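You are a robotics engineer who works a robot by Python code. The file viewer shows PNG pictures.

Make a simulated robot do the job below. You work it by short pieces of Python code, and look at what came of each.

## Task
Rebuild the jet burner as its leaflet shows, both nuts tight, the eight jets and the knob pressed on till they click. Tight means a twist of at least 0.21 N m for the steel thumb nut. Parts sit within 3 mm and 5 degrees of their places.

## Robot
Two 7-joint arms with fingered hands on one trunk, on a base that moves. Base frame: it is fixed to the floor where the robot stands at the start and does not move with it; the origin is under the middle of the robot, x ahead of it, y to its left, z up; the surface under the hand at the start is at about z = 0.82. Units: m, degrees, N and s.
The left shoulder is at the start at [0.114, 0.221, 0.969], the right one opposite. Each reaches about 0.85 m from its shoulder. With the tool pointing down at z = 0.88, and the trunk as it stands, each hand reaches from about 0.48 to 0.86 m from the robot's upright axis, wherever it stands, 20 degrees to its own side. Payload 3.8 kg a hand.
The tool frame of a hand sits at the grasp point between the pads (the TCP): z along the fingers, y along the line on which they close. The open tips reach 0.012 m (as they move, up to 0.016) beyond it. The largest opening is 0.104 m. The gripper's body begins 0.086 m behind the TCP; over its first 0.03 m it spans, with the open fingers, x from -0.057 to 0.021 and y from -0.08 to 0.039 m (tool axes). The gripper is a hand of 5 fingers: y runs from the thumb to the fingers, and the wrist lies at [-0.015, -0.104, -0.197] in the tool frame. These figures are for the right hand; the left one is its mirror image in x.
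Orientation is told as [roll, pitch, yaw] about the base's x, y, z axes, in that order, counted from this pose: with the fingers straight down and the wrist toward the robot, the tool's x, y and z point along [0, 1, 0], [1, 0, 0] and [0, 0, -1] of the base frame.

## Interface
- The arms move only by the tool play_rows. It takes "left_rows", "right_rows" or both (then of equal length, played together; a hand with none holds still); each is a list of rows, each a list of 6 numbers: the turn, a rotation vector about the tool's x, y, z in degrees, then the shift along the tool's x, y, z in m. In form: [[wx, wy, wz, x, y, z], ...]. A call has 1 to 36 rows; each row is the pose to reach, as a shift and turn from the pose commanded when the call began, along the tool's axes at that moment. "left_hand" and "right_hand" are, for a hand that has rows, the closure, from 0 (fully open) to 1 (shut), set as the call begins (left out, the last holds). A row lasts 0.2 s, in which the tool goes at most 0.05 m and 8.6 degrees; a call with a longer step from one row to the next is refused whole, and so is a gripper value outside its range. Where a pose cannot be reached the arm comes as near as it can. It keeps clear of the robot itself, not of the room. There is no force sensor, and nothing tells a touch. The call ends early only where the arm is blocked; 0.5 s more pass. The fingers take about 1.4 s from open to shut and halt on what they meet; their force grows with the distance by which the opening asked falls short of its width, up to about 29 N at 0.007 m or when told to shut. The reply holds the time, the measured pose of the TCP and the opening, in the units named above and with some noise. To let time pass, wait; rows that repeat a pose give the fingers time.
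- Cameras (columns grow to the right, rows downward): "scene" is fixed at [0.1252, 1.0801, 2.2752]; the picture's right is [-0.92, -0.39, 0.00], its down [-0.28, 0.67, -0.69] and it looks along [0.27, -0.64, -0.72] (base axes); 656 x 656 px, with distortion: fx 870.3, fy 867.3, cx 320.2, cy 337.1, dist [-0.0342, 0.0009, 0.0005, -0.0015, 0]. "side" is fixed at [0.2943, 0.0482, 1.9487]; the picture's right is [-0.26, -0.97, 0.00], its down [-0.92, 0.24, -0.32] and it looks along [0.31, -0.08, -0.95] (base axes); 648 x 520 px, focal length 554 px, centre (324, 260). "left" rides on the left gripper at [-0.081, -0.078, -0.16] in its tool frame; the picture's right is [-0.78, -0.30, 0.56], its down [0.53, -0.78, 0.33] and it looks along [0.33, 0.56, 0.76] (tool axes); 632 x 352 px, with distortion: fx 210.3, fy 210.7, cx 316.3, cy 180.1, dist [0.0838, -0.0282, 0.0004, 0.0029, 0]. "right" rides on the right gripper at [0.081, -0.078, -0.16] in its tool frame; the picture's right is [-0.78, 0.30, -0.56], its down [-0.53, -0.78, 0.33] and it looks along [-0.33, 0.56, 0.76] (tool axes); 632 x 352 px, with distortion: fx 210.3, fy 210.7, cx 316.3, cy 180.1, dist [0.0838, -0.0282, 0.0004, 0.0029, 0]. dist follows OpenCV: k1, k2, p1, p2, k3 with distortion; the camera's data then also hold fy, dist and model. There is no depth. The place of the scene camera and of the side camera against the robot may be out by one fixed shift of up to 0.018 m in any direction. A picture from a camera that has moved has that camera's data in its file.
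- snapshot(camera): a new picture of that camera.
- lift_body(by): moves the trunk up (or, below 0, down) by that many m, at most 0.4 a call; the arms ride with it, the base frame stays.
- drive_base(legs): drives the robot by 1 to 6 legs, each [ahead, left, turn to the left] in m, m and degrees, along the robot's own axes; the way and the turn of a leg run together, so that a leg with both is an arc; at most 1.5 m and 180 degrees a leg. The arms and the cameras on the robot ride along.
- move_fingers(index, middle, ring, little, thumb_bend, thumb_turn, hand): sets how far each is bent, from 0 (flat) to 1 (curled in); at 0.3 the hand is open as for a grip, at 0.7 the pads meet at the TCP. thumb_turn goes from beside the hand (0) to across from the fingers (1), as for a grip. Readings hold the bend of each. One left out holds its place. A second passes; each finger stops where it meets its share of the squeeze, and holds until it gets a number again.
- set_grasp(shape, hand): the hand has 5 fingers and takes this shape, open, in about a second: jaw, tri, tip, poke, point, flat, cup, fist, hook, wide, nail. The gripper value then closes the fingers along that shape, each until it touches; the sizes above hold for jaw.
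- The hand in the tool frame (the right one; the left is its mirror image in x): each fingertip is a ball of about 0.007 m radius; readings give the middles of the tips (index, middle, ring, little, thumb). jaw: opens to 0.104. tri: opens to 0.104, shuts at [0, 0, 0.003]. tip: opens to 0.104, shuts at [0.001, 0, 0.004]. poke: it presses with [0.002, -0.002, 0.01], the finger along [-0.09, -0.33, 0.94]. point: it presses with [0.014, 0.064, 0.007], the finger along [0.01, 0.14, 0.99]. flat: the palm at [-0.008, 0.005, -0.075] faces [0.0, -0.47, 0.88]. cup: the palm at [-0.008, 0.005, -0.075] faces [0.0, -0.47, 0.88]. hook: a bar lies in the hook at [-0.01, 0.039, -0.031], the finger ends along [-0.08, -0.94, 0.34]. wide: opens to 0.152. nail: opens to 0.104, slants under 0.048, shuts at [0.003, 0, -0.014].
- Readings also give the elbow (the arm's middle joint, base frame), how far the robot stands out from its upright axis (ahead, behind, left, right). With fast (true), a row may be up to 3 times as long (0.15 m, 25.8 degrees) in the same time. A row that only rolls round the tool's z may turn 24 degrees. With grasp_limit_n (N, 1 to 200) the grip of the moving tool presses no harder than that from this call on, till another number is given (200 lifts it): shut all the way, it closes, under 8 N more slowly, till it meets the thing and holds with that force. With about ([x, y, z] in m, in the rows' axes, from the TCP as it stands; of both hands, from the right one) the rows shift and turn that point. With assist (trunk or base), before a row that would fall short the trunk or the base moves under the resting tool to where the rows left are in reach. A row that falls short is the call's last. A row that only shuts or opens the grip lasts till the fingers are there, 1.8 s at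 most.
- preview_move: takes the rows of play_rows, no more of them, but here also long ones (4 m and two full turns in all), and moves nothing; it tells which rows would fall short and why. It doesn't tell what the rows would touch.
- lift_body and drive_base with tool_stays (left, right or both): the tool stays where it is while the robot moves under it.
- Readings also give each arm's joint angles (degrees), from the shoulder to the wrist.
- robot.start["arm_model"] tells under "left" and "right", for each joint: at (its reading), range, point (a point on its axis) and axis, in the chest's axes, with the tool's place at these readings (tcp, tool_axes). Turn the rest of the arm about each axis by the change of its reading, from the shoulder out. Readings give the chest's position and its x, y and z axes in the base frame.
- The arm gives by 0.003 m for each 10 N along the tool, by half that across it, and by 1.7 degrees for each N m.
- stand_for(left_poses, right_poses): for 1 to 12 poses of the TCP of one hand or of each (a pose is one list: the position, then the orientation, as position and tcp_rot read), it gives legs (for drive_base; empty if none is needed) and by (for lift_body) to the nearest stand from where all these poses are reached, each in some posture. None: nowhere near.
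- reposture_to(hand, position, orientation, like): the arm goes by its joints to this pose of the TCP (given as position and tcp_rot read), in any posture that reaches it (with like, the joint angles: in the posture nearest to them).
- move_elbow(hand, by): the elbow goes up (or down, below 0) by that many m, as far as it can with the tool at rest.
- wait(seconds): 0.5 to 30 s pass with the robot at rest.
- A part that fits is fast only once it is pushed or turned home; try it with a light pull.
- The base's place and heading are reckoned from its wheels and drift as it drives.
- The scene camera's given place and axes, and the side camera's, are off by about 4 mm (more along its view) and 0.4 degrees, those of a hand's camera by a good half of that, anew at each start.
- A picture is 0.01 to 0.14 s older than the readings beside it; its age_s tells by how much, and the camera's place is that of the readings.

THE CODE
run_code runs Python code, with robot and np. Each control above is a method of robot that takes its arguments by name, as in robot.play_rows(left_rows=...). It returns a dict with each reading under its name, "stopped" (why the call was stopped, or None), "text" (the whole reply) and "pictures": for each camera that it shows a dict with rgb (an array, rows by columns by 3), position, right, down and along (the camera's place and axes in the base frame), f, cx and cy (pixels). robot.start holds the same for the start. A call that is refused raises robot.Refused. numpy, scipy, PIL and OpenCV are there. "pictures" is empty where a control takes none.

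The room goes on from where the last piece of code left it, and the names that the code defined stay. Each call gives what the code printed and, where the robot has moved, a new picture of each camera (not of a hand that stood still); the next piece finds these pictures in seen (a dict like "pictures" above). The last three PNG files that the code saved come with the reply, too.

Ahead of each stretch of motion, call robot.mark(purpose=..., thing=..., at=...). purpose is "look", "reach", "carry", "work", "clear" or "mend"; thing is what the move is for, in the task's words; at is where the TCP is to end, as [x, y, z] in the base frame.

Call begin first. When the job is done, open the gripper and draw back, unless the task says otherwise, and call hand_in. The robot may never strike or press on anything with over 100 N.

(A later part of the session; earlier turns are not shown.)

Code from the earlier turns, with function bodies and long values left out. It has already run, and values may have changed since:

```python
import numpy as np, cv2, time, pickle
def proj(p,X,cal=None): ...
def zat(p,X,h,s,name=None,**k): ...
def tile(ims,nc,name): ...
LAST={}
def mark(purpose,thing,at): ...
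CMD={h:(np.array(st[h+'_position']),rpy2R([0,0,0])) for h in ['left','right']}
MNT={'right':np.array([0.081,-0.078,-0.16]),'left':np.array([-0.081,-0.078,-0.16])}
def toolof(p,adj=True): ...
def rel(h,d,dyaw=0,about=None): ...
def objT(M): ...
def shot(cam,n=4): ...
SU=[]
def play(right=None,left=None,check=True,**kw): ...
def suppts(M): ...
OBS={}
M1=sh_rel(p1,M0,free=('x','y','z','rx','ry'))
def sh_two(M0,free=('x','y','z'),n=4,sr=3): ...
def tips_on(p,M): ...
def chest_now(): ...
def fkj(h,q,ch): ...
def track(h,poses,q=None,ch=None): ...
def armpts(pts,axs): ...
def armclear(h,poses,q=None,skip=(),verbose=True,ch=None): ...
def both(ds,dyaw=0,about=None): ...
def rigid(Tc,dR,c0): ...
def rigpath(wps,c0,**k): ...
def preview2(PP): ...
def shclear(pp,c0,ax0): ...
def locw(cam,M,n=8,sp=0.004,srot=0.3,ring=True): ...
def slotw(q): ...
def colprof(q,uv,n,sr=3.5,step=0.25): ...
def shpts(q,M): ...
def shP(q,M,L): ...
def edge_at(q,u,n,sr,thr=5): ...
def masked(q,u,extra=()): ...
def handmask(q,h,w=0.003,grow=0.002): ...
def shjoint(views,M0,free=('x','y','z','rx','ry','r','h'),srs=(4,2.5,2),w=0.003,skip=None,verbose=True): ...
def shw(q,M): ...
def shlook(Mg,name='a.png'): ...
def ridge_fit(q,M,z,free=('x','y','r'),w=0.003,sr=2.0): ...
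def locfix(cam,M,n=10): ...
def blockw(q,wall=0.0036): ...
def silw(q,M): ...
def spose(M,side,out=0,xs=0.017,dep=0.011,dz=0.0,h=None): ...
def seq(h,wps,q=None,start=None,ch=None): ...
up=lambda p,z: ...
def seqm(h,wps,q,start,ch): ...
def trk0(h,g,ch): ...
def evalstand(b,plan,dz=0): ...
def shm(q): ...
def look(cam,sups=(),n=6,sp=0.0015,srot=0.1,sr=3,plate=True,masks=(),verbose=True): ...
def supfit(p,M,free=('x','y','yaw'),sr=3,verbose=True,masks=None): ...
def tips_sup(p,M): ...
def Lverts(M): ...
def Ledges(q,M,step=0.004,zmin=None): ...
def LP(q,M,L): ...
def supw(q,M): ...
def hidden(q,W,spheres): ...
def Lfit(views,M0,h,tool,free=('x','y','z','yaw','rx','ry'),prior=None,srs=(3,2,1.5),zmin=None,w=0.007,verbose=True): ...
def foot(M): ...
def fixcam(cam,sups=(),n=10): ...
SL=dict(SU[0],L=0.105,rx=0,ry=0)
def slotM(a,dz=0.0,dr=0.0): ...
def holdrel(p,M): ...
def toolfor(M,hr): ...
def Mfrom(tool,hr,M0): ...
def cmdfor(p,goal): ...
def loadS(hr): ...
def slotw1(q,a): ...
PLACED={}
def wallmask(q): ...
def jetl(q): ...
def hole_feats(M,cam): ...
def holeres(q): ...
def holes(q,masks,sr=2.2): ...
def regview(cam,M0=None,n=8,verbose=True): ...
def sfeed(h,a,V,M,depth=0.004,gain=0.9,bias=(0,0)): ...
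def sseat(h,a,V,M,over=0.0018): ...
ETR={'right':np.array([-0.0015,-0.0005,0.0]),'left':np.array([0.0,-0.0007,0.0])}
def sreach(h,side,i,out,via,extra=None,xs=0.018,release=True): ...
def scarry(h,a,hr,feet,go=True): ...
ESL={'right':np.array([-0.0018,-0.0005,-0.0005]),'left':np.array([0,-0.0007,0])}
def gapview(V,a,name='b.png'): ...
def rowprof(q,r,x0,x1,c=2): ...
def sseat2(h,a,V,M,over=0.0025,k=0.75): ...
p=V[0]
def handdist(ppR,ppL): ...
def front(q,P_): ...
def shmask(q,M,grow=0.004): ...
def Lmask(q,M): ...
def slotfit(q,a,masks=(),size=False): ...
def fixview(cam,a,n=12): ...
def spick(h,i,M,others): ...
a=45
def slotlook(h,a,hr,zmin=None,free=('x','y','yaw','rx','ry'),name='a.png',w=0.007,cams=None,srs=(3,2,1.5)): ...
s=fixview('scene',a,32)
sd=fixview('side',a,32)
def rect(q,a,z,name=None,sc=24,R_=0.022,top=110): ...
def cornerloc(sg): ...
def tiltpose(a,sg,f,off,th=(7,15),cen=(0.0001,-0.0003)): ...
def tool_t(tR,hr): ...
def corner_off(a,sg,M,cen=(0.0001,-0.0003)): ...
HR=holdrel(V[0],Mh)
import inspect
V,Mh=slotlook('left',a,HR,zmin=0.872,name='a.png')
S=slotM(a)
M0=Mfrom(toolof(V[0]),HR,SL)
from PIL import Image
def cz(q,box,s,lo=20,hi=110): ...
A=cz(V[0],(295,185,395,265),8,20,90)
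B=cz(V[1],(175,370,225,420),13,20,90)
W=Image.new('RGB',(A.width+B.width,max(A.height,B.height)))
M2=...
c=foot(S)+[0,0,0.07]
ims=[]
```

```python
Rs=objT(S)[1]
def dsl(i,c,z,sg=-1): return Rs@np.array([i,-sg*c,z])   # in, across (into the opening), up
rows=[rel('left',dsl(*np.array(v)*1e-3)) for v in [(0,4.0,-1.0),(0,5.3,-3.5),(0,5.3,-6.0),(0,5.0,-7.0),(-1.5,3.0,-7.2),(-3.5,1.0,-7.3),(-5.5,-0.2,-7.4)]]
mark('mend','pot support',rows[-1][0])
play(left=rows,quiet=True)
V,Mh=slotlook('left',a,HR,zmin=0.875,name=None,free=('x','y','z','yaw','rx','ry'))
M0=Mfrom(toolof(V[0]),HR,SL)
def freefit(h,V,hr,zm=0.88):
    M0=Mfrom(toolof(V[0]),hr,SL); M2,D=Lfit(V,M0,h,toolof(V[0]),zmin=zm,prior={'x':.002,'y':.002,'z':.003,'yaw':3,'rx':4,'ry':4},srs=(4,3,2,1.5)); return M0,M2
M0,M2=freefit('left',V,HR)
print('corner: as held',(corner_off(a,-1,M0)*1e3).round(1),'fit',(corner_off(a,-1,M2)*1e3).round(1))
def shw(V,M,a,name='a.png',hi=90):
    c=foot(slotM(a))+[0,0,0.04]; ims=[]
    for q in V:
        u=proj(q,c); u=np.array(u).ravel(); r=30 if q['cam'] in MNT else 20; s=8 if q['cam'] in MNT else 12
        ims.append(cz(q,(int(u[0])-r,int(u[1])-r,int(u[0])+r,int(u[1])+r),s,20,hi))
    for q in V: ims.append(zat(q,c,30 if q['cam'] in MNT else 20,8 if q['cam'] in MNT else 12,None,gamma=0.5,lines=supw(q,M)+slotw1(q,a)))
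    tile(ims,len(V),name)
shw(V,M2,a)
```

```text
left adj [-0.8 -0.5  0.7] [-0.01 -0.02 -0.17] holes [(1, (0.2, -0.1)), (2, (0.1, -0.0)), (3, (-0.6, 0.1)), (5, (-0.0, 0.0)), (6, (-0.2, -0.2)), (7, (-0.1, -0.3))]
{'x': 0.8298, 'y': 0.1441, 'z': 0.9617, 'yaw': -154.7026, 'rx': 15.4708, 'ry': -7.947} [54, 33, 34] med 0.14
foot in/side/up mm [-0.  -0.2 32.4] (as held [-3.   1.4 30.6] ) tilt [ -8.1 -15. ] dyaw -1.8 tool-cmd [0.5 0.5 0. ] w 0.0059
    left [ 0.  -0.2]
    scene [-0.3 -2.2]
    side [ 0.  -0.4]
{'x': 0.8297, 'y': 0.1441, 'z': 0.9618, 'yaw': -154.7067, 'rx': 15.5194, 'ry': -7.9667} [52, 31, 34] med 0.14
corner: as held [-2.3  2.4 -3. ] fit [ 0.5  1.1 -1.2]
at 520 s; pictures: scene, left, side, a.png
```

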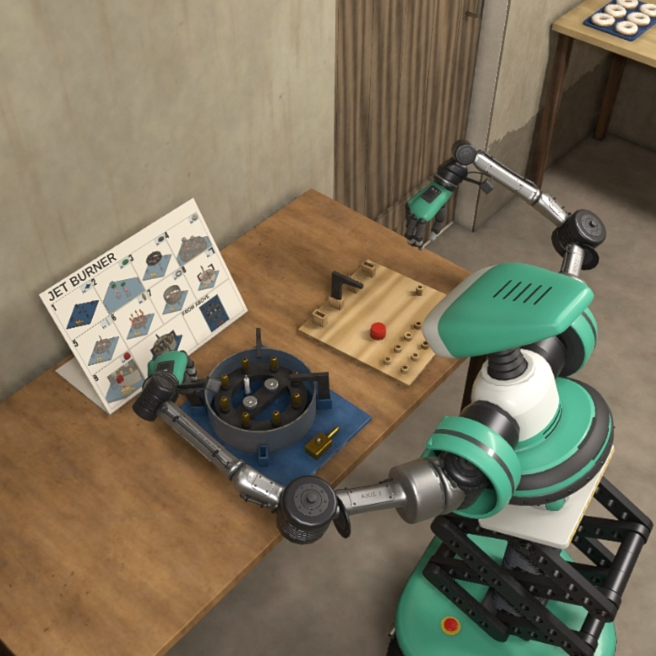

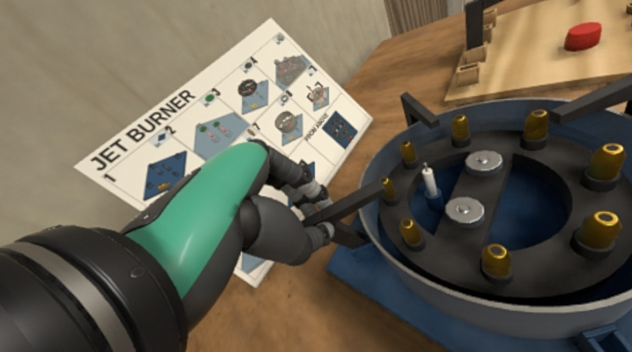

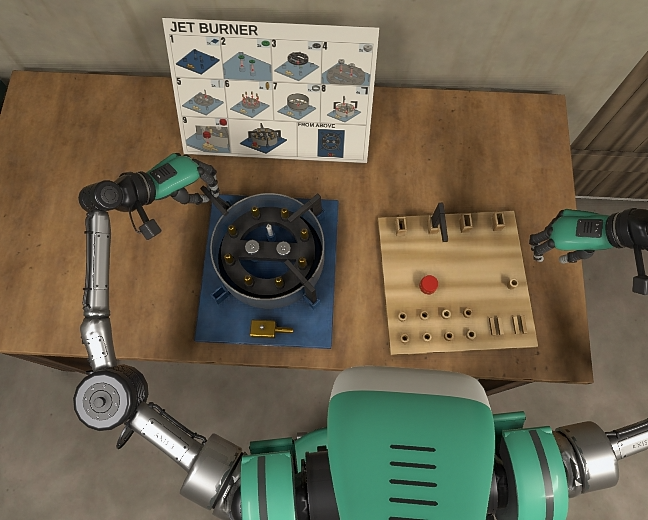

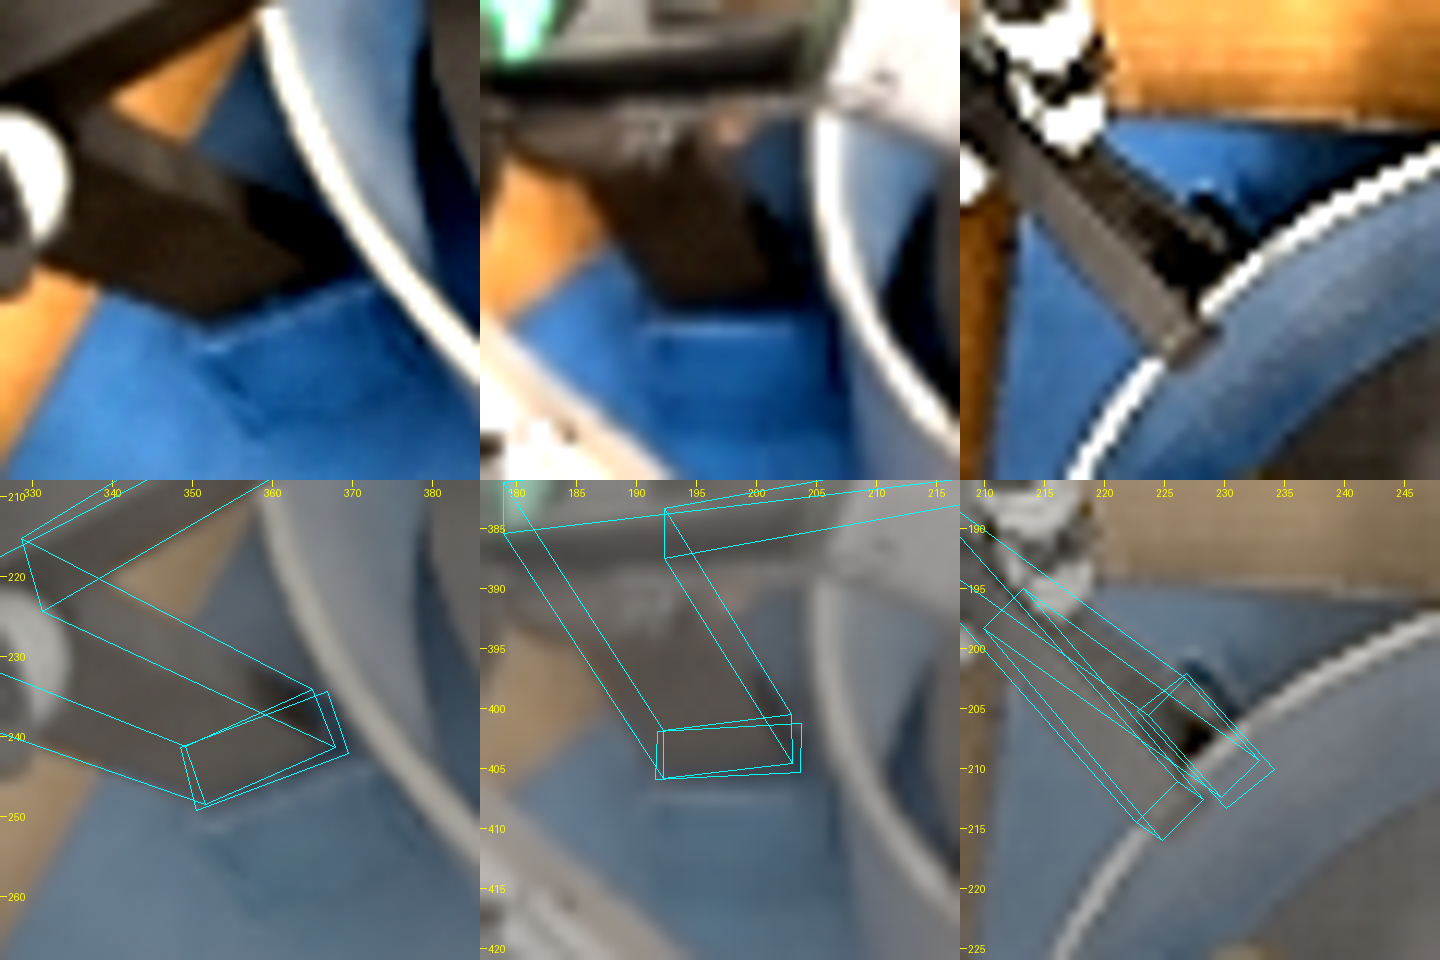

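```python
Eo=CMD['left'][0]-toolof(V[0])[0]
cur=corner_off(a,-1,Mfrom(CMD['left'],HR,SL)); print('cmd corner',(cur*1e3).round(1))
def stg(h,a,sg,hr,L,E=np.zeros(3)):
    o=[]
    for f,off in L:
        g=tool_t(tiltpose(a,sg,f,np.array(off)*1e-3),hr); o.append((g[0]+E,g[1]))
    return o
c0=cur*1e3
rows=stg('left',a,-1,HR,[(0.95,c0+[0,-0.8,-0.3]),(0.85,c0+[0.1,-1.3,-1.1]),(0.72,c0+[0.3,-1.7,-2.1]),(0.6,c0+[0.5,-2.0,-3.2])])
print([((r[0]-CMD['left'][0])*1e3).round(1) for r in rows])
mark('mend','pot support',rows[-1][0])
play(left=rows,quiet=True)
V,Mh=slotlook('left',a,HR,zmin=0.875,name=None,free=('x','y','z','yaw','rx','ry'))
M0,M2=freefit('left',V,HR)
print('corner: as held',(corner_off(a,-1,M0)*1e3).round(1),'fit',(corner_off(a,-1,M2)*1e3).round(1))
shw(V,M2,a)
```

```text
cmd corner [-1.9  2.2 -3.1]
[array([-0.3, -0.7, -0.1]), array([-0.5, -3.1, -0.5]), array([-0.7, -6.4, -1.1]), array([-0.9, -9.6, -2. ])]
left adj [-0.9  0.1  0.1] [-0.09 -0.03 -0.22] holes [(1, (0.6, 0.1)), (2, (0.1, -0.1)), (3, (-1.0, -0.0)), (5, (-0.3, 0.2)), (6, (-0.0, -0.1)), (7, (-0.0, -0.1))]
{'x': 0.8294, 'y': 0.1341, 'z': 0.9589, 'yaw': -155.4087, 'rx': 9.0027, 'ry': -7.7319} [41, 30, 55] med 0.23
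foot in/side/up mm [ 4.7 -3.5 27.1] (as held [-2.5 -0.7 25.9] ) tilt [-8.  -8.6] dyaw -2.5 tool-cmd [ 0.3  1.  -0.4] w 0.0059
    left [ 4.7 -3.5]
    scene [ 2.7 -3.4]
    side [ 4.1 -3.5]
{'x': 0.8292, 'y': 0.1345, 'z': 0.9597, 'yaw': -155.0618, 'rx': 10.1829, 'ry': -6.8215} [42, 30, 43] med 0.21
corner: as held [-2.   0.2 -6.7] fit [ 3.4 -0.2 -5.3]
at 522 s; pictures: scene, left, side, a.png
```

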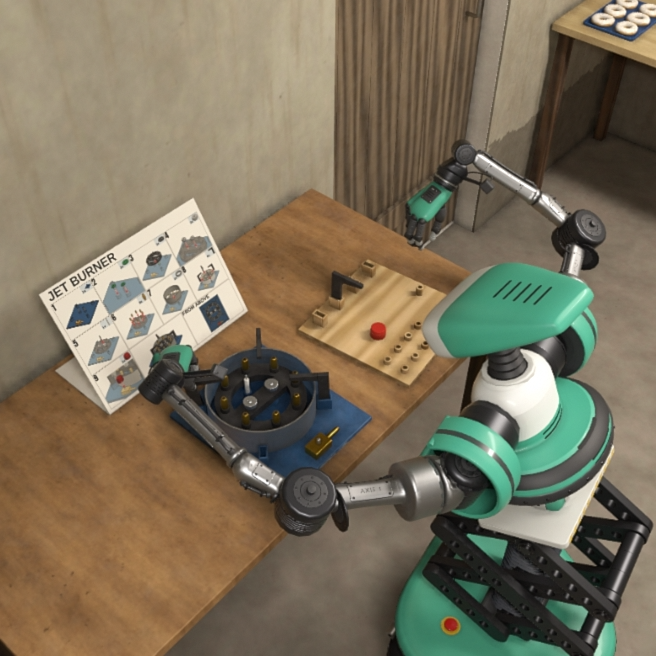

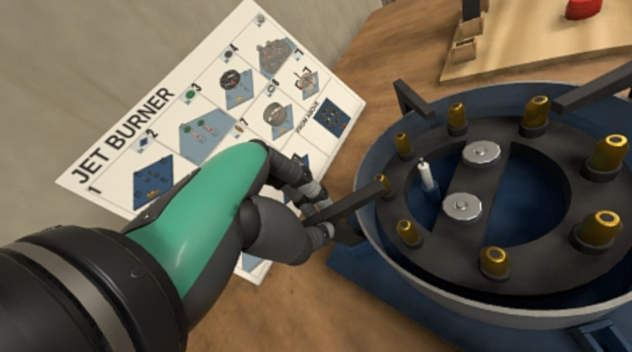

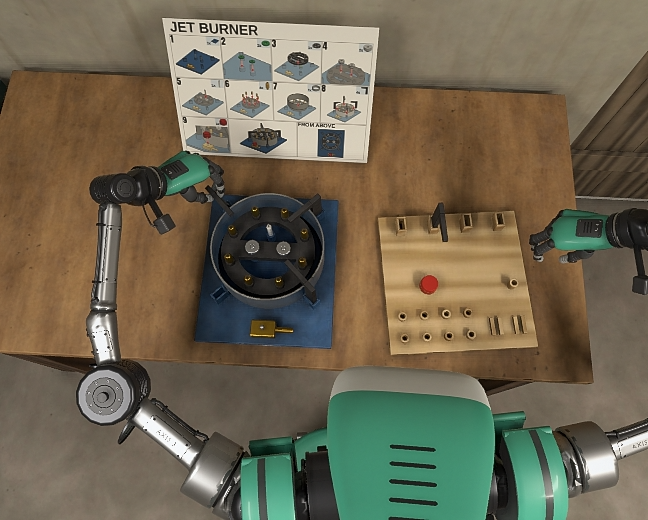

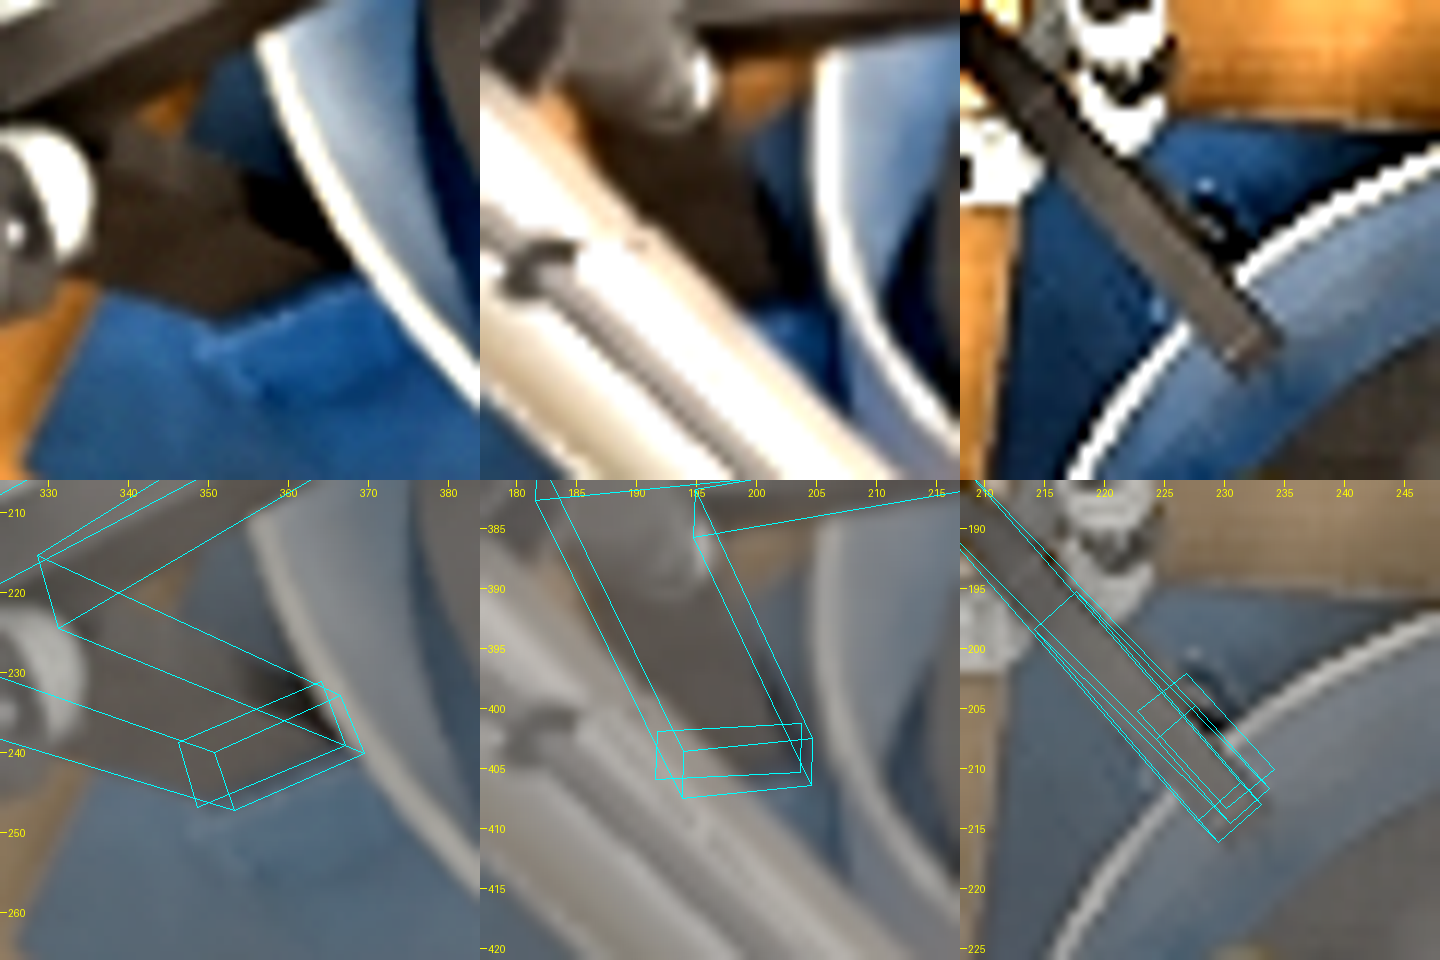

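```python
rows=stg('left',a,-1,HR,[(0.52,(-1.2,0.2,-6.8)),(0.38,(-0.8,0.1,-8.0)),(0.22,(-0.2,0.2,-9.3)),(0.08,(0.4,0.4,-10.8)),(0,(0.7,0.6,-12))])
print([((r[0]-CMD['left'][0])*1e3).round(1) for r in rows])
mark('mend','pot support',rows[-1][0])
play(left=rows,quiet=True)
V,Mh=slotlook('left',a,HR,zmin=0.875,name=None,free=('x','y','z','yaw','rx','ry'))
M0,M2=freefit('left',V,HR)
print('corner: as held',(corner_off(a,-1,M0)*1e3).round(1),'fit',(corner_off(a,-1,M2)*1e3).round(1))
shw(V,M2,a)
```

```text
[array([-0.1, -2.4, -0.4]), array([-0.4, -6.4, -1.6]), array([ -0.7, -11.4,  -3.1]), array([ -1. , -15.8,  -4.9]), array([ -1.1, -18.4,  -6.4])]
left adj [ 0.1  2.3 -1. ] [ 0.01  0.05 -0.22] holes [(1, (0.4, 0.1)), (2, (0.1, 0.1)), (3, (-0.5, 0.0)), (5, (-0.0, -0.0)), (6, (0.0, -0.0)), (7, (-0.1, -0.2))]
{'x': 0.8288, 'y': 0.1148, 'z': 0.955, 'yaw': -153.8659, 'rx': -0.7178, 'ry': -0.209} [29, 38, 31] med 0.24
foot in/side/up mm [-0.2 -3.4 19.4] (as held [-0.4 -0.7 18. ] ) tilt [-0.2  0.7] dyaw -1.0 tool-cmd [ 0.6  1.  -1. ] w 0.0057
    left [-0.2 -3.4]
    scene [-0.4 -3.2]
    side [ 0.8 -3.4]
{'x': 0.8287, 'y': 0.115, 'z': 0.9553, 'yaw': -153.8096, 'rx': -0.8883, 'ry': -0.2091} [32, 36, 31] med 0.20
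corner: as held [  0.    0.1 -13. ] fit [  0.1  -2.9 -11.2]
at 523 s; pictures: scene, left, side, a.png
```

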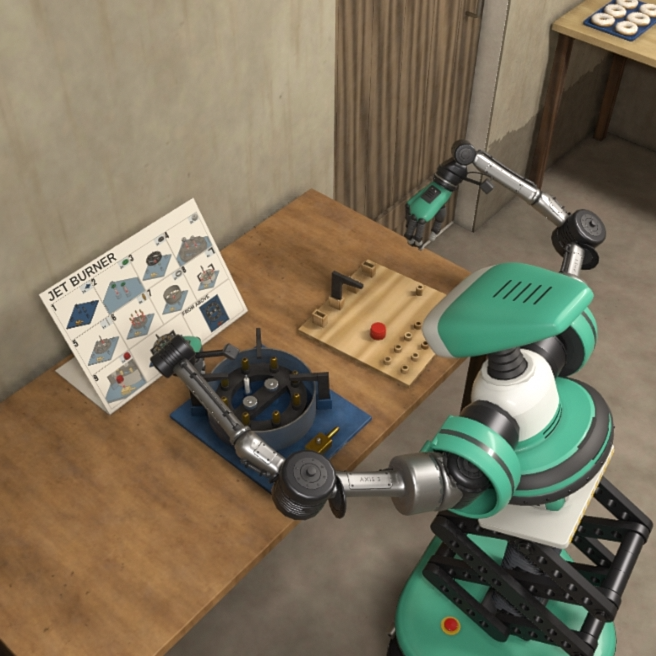

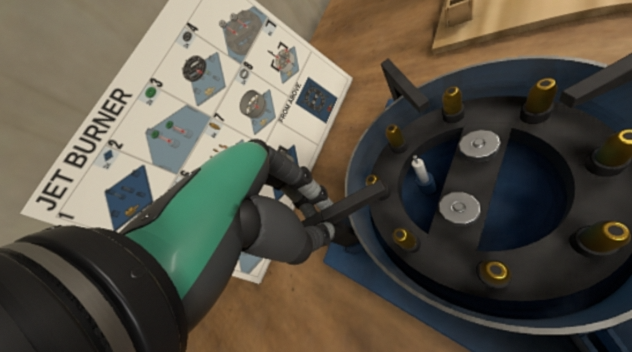

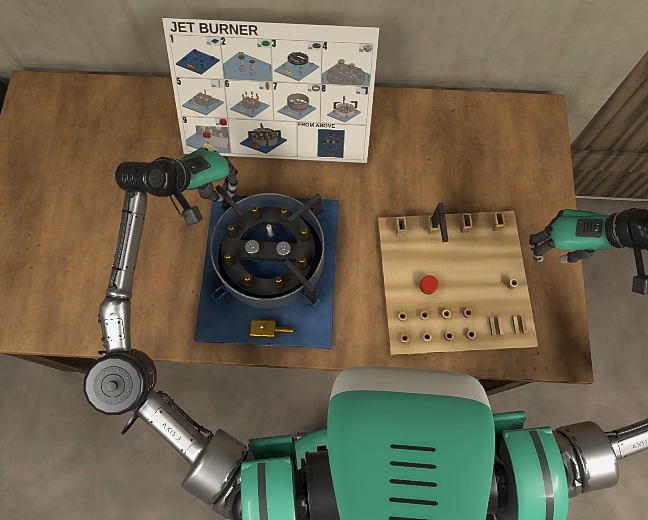

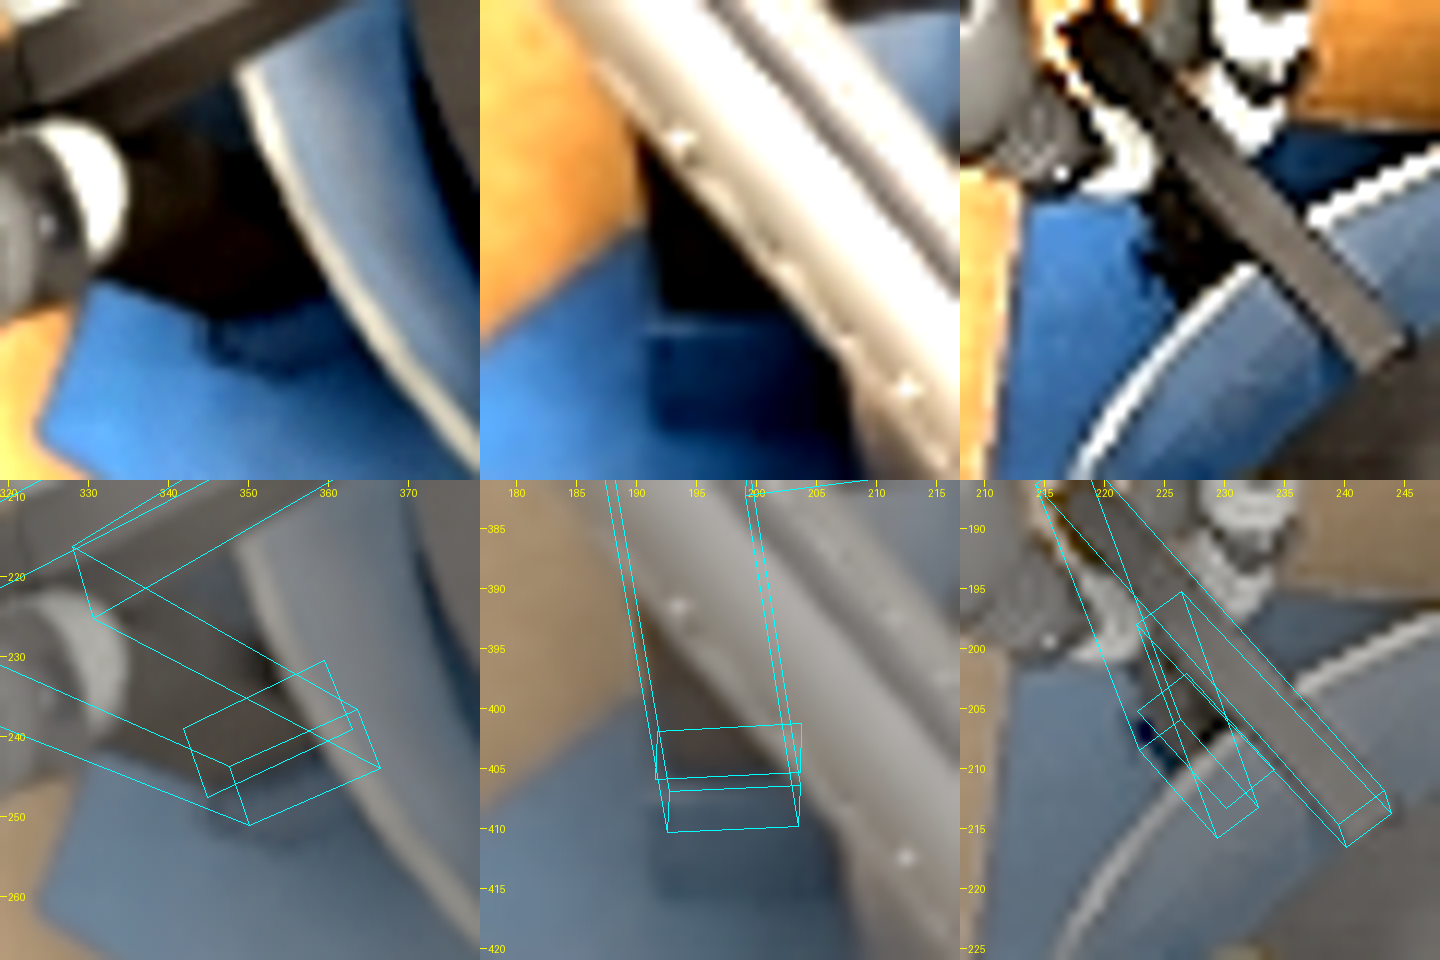

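```python
print('top off',(Rs.T@(objT(M2)[0]-objT(S)[0])*1e3).round(1))
rows=[rel('left',dsl(*np.array(v)*1e-3)) for v in [(0,0.6,-2.5),(0,1.1,-7),(0,1.3,-12),(0,1.3,-16.5),(0,1.3,-19.5),(0,1.3,-21.8)]]
mark('carry','pot support',rows[-1][0])
play(left=rows,quiet=True)
V,Mh=slotlook('left',a,HR,zmin=0.875,name=None,free=('x','y','z','yaw','rx','ry'))
M0,M2=freefit('left',V,HR)
print('top off',(Rs.T@(objT(M2)[0]-objT(S)[0])*1e3).round(1))
shw(V,S,a)
```

```text
top off [-0.6 -2.1 19.6]
left adj [-0.   1.  -0.1] [-0.13 -0.09 -0.15] holes [(0, (0.3, -0.1)), (1, (0.6, 0.0)), (2, (-0.1, -0.5)), (6, (-0.1, 0.0)), (7, (-0.0, 0.0))]
{'x': 0.8296, 'y': 0.1122, 'z': 0.9358, 'yaw': -155.8609, 'rx': -1.4634, 'ry': -2.1708} [39, 27, 29] med 0.24
foot in/side/up mm [ 3.7 -2.6  0.7] (as held [-0.2  1.7 -0.2] ) tilt [-2.1  1.6] dyaw -3.0 tool-cmd [0.3 0.1 2.7] w 0.0058
    left [ 3.7 -2.6]
    scene [ 3.8 -2.6]
    side [ 2.3 -2.6]
{'x': 0.8295, 'y': 0.1123, 'z': 0.9363, 'yaw': -155.8601, 'rx': -0.9145, 'ry': -1.9173} [37, 28, 28] med 0.24
top off [-0.1  0.7  0.6]
at 525 s; pictures: scene, left, side, a.png
```

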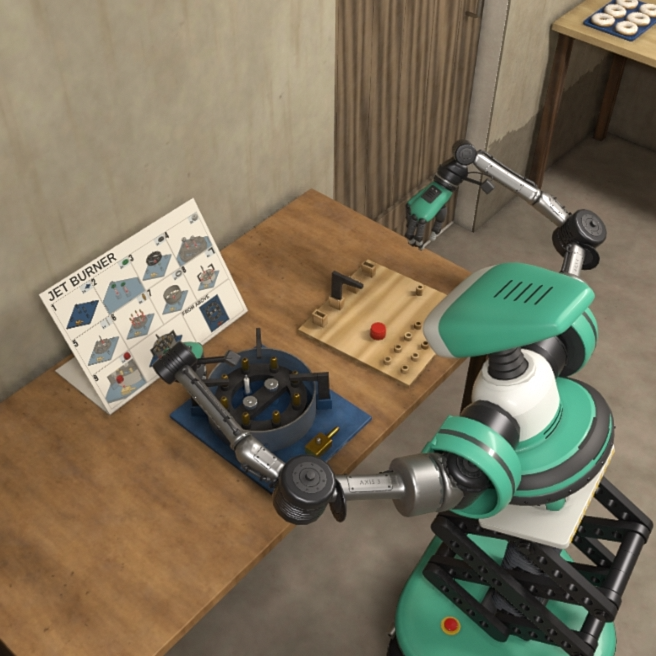

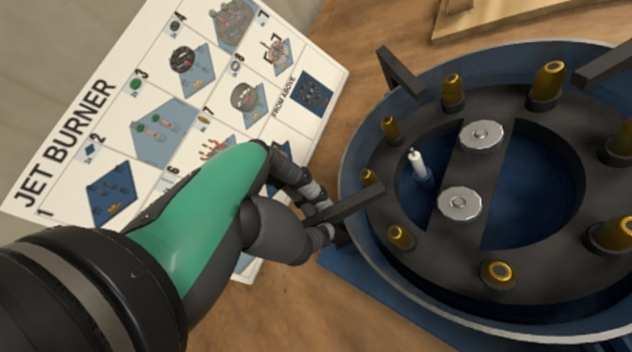

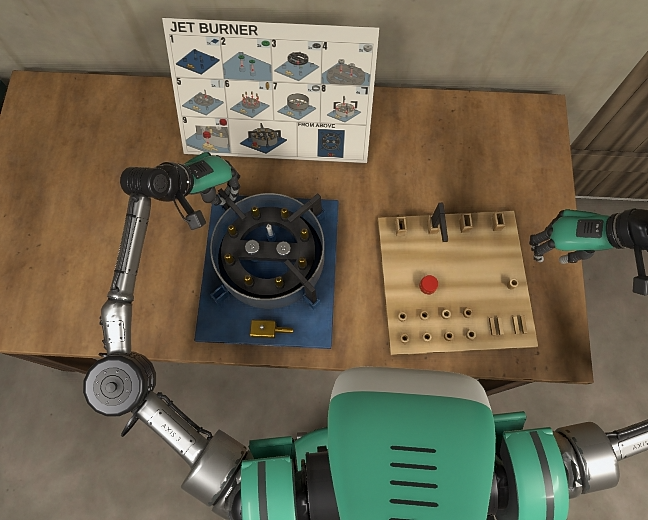

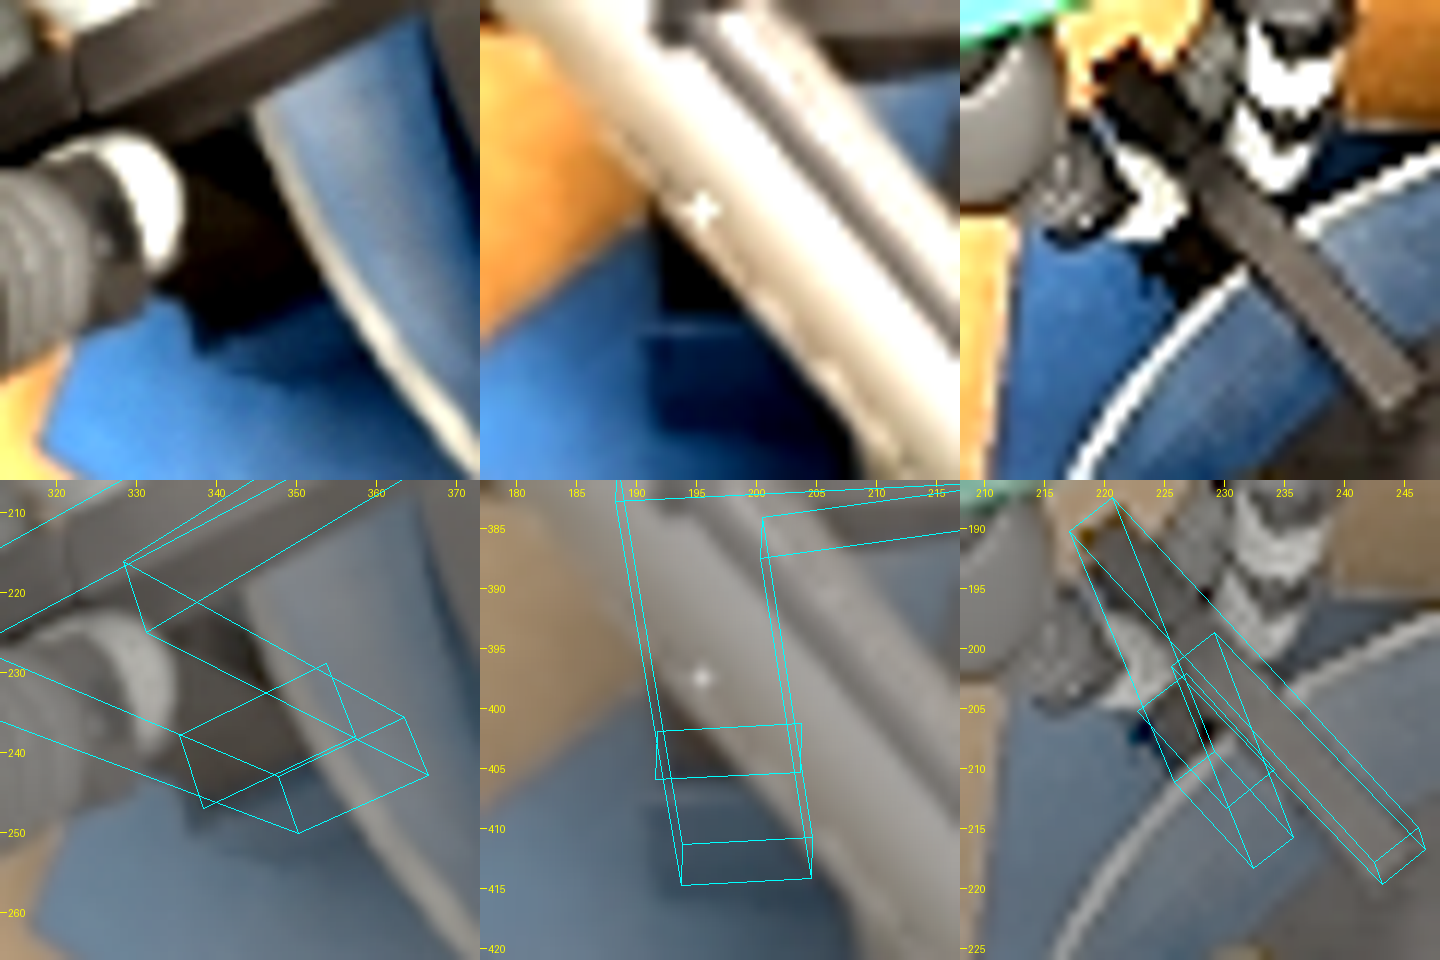

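```python
PLACED[a]=slotM(a); OBS['P%d'%a]=suppts(PLACED[a])
print(list(OBS), [ (i,{k:round(float(SU[i][k]),4) for k in('x','y','z','yaw')}) for i in range(len(SU))] if isinstance(SU,list) else SU.keys())
print(CMD['left'], HR)
```

```text
['SU1', 'K', 'I', 'socks', 'ring', 'nutR', 'shield', 'valve', 'slots', 'nutL', 'Ih', 'S7', 'S0', 'S6', 'S5', 'S4', 'S1', 'S3', 'S2', 'leaflet', 'P-45', 'P-135', 'P45'] [(0, {'x': 0.7009, 'y': -0.2419, 'z': 0.9362, 'yaw': 168.3633}), (1, {'x': 0.6864, 'y': -0.3107, 'z': 0.9366, 'yaw': 168.2078}), (2, {'x': 0.6725, 'y': -0.3794, 'z': 0.9363, 'yaw': 168.2776}), (3, {'x': 0.6585, 'y': -0.4481, 'z': 0.9365, 'yaw': 168.2269})]
(array([0.8138, 0.1032, 0.9262]), array([[ 0.8782,  0.4782, -0.0131],
       [ 0.4764, -0.8768, -0.0655],
       [-0.0428,  0.0513, -0.9978]])) (array([ 0.0175,  0.0002, -0.0073]), array([[-0.9988, -0.0234, -0.0428],
       [-0.0256,  0.9984,  0.0513],
       [ 0.0415,  0.0523, -0.9978]]))
at 525 s; pictures: none, as the robot has not moved
```

```python
print(ETR,ESL)
via=lambda g:[(np.array([0.80,0.06,0.995]),CMD['left'][1]),(np.array([0.70,-0.22,1.0]),g[1])]
try:
    pp,g=sreach('left',-1,1,0,via); print(g[0])
except AssertionError as e: print('not ok')
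print([r[0].round(3) for r in pp])
```

```text
{'right': array([-0.0015, -0.0005,  0.    ]), 'left': array([ 0.    , -0.0007,  0.    ])} {'right': array([-0.0018, -0.0005, -0.0005]), 'left': array([ 0.    , -0.0007,  0.    ])}
14 every row is in reach
clear: P45 7mm row1 thumb, SU1 8mm row13 index, shield 20mm row1 index
left arm: table 120mm r1 | end q [126.  -5. -89.  44. 127. -74. -44.] elbow [0.514 0.053 1.063] maxerr 0.0
[ 0.6681 -0.3061  0.929 ]
[array([0.814, 0.103, 0.941]), array([0.81 , 0.091, 0.97 ]), array([0.798, 0.056, 0.992]), array([0.784, 0.016, 0.996]), array([ 0.77 , -0.025,  0.997]), array([ 0.755, -0.066,  0.997]), array([ 0.741, -0.106,  0.998]), array([ 0.726, -0.147,  0.999]), array([ 0.712, -0.187,  0.999]), array([ 0.697, -0.228,  0.997]), array([ 0.683, -0.267,  0.986]), array([ 0.67 , -0.302,  0.967]), array([ 0.668, -0.306,  0.94 ]), array([ 0.668, -0.306,  0.929])]
at 525 s; pictures: scene, side
```

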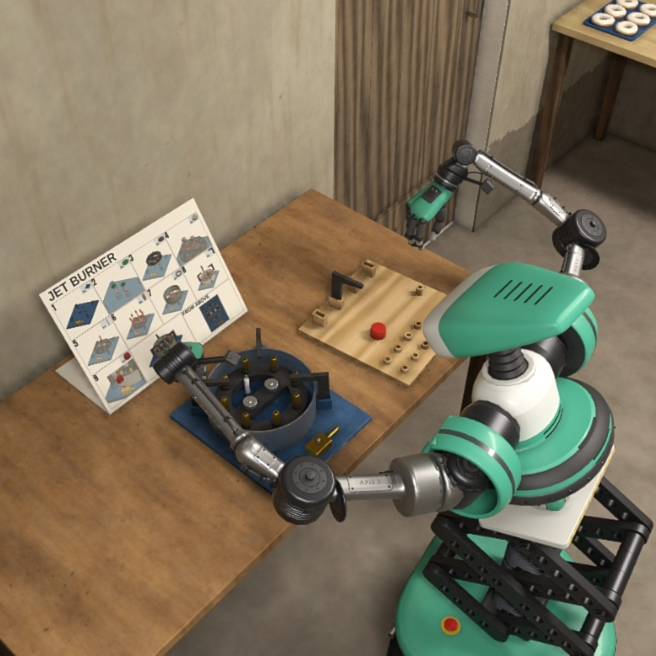

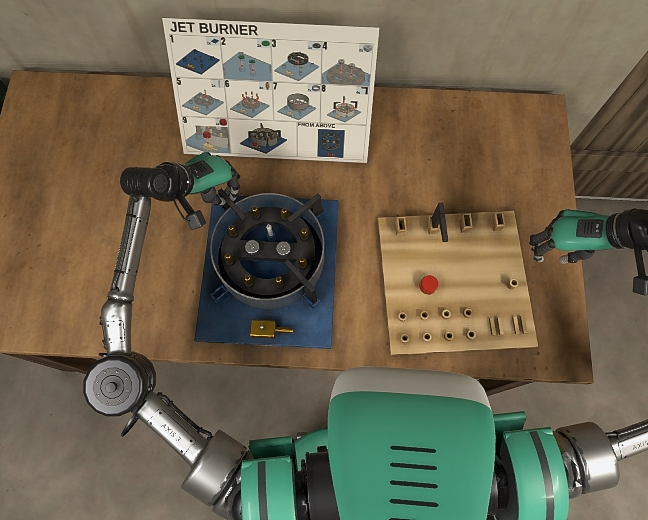

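```python
mark('clear','pot support',CMD['left'][0]+[0,0,0.035])
play(left=[rel('left',(0,0,0.002)),rel('left',(0,0,0.0025))],lh=0.74,quiet=True); print(LAST['left_width'])
assert LAST['left_width']>0.02
pp,g=sreach('left',-1,1,0,via)
mark('reach','pot support',g[0])
play(left=pp)
p=shot('left',6); M1=supfit(p,SU[1]); print(tips_sup(p,M1), {k:round(float(M1[k]),4) for k in('x','y','z','yaw')})
s=shot('scene',6); sd=shot('side',6)
c=objT(M1)[0]+[-0.02,0,-0.03]; c2=objT(slotM(45))[0]+[-0.02,-0.01,-0.03]
tile([zat(p,c,55,4.5,None,gamma=0.6,lines=supw(p,M1)),zat(s,c2,27,9,None,gamma=0.6,lines=supw(fixview('scene',45),slotM(45))),zat(sd,c2,27,9,None,gamma=0.6,lines=supw(fixview('side',45),slotM(45)))],3,'a.png')
```

```text
0.0149
Traceback (most recent call last):
  File "code267", line 3, in <module>
    assert LAST['left_width']>0.02
           ^^^^^^^^^^^^^^^^^^^^^^^
AssertionError
at 526 s; pictures: scene, left, side
```

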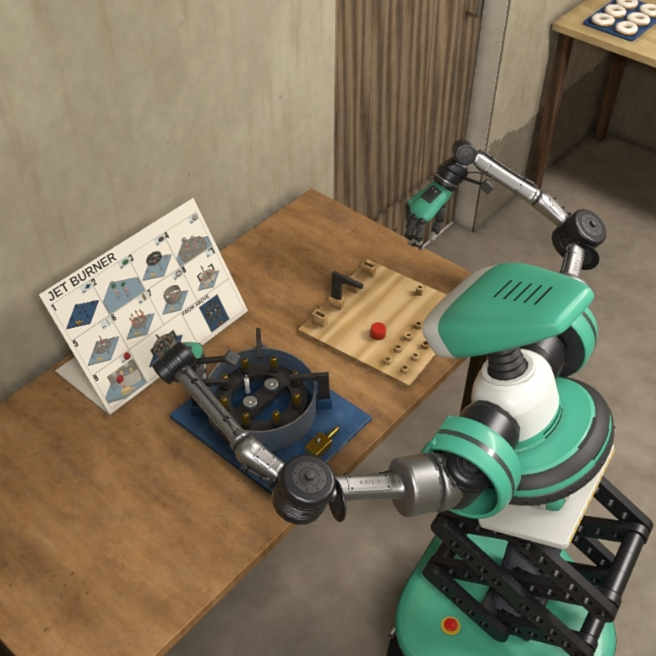

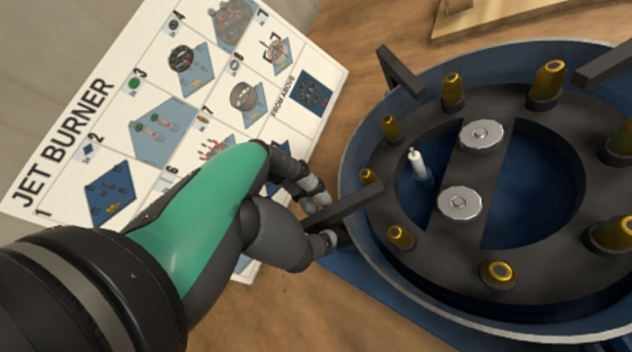

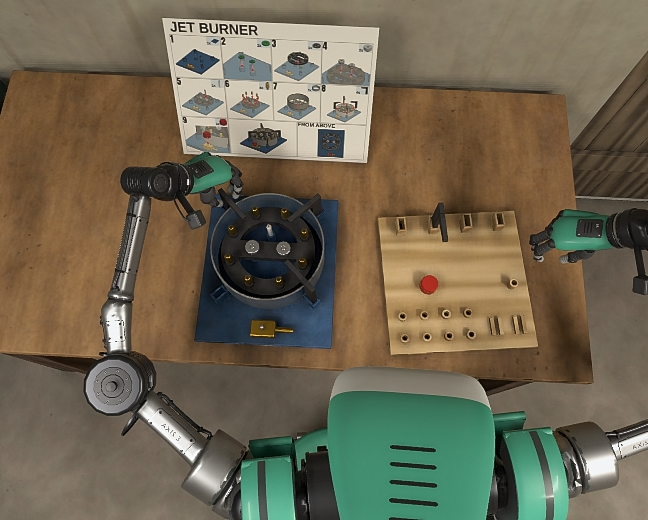

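```python
r=robot.snapshot(camera='left'); print(r.get('left_width'), [k for k in r if 'width' in k or 'open' in k])
assert r['left_width']>0.022
pp,g=sreach('left',-1,1,0,via)
mark('reach','pot support',g[0])
play(left=pp)
p=shot('left',6); M1=supfit(p,SU[1]); print(tips_sup(p,M1), {k:round(float(M1[k]),4) for k in('x','y','z','yaw')})
s=shot('scene',6); sd=shot('side',6)
c=objT(M1)[0]+[-0.02,0,-0.03]; c2=objT(slotM(45))[0]+[-0.02,-0.01,-0.03]
tile([zat(p,c,55,4.5,None,gamma=0.6,lines=supw(p,M1)),zat(s,c2,27,9,None,gamma=0.6,lines=supw(fixview('scene',45),slotM(45))),zat(sd,c2,27,9,None,gamma=0.6,lines=supw(fixview('side',45),slotM(45)))],3,'a.png')
```

```text
None []
Traceback (most recent call last):
  File "code268", line 2, in <module>
    assert r['left_width']>0.022
           ~^^^^^^^^^^^^^^
KeyError: 'left_width'
at 526 s; pictures: none, as the robot has not moved
```

```python
print(list(r), r['text'][:300]); p=shot('left',4); sd=shot('side',4)
c2=objT(slotM(45))[0]+[-0.015,-0.008,-0.01]
tile([zat(p,c2,50,6,None,gamma=0.6),zat(sd,c2,25,12,None,gamma=0.6)],2,'a.png')
```

```text
['stopped', 'text', 'taken', 'pictures'] taken
at 526 s; pictures: a.png
```

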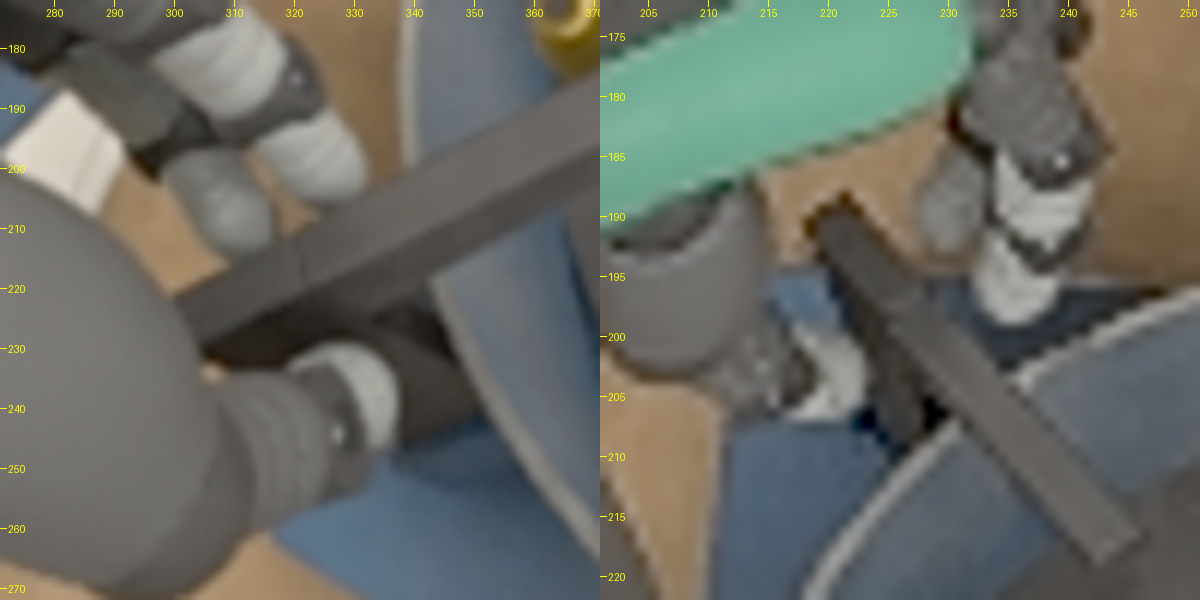

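```python
pp,g=sreach('left',-1,1,0,via)
mark('reach','pot support',g[0])
play(left=pp)
p=shot('left',6); M1=supfit(p,SU[1]); print(tips_sup(p,M1), {k:round(float(M1[k]),4) for k in('x','y','z','yaw')})
s=shot('scene',6); sd=shot('side',6)
c=objT(M1)[0]+[-0.02,0,-0.03]; c2=objT(slotM(45))[0]+[-0.02,-0.01,-0.03]
tile([zat(p,c,55,4.5,None,gamma=0.6,lines=supw(p,M1)),zat(s,c2,27,9,None,gamma=0.6,lines=supw(fixview('scene',45),slotM(45))),zat(sd,c2,27,9,None,gamma=0.6,lines=supw(fixview('side',45),slotM(45)))],3,'a.png')
```

```text
14 every row is in reach
clear: P45 7mm row1 thumb, SU1 8mm row13 index, shield 22mm row1 index
left arm: table 120mm r1 | end q [126.  -5. -89.  44. 126. -73. -44.] elbow [0.515 0.054 1.061] maxerr 0.1
left t 529.6 pos [ 0.6699 -0.3059  0.9289] err mm [ 1.8  0.2 -0.1] rot [-0.1, 0.0, -101.0] cmd [   0.     0.  -101.8] w 0.0265 q [126.2, -4.5, -89.5, 44.7, 126.9, -73.1, -44.0] stopped None
{'x': (0.6882, 0.0001), 'y': (-0.3097, 0.0002), 'yaw': (168.3883, 0.263)} n 33 med 0.11
index [ 28.1  20.8 -13.9] | middle [ 11.   20.5 -12.6] | thumb [ 19.4 -23.5 -11.9] {'x': 0.6882, 'y': -0.3097, 'z': 0.9366, 'yaw': 168.3883}
at 530 s; pictures: scene, left, side, a.png
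```

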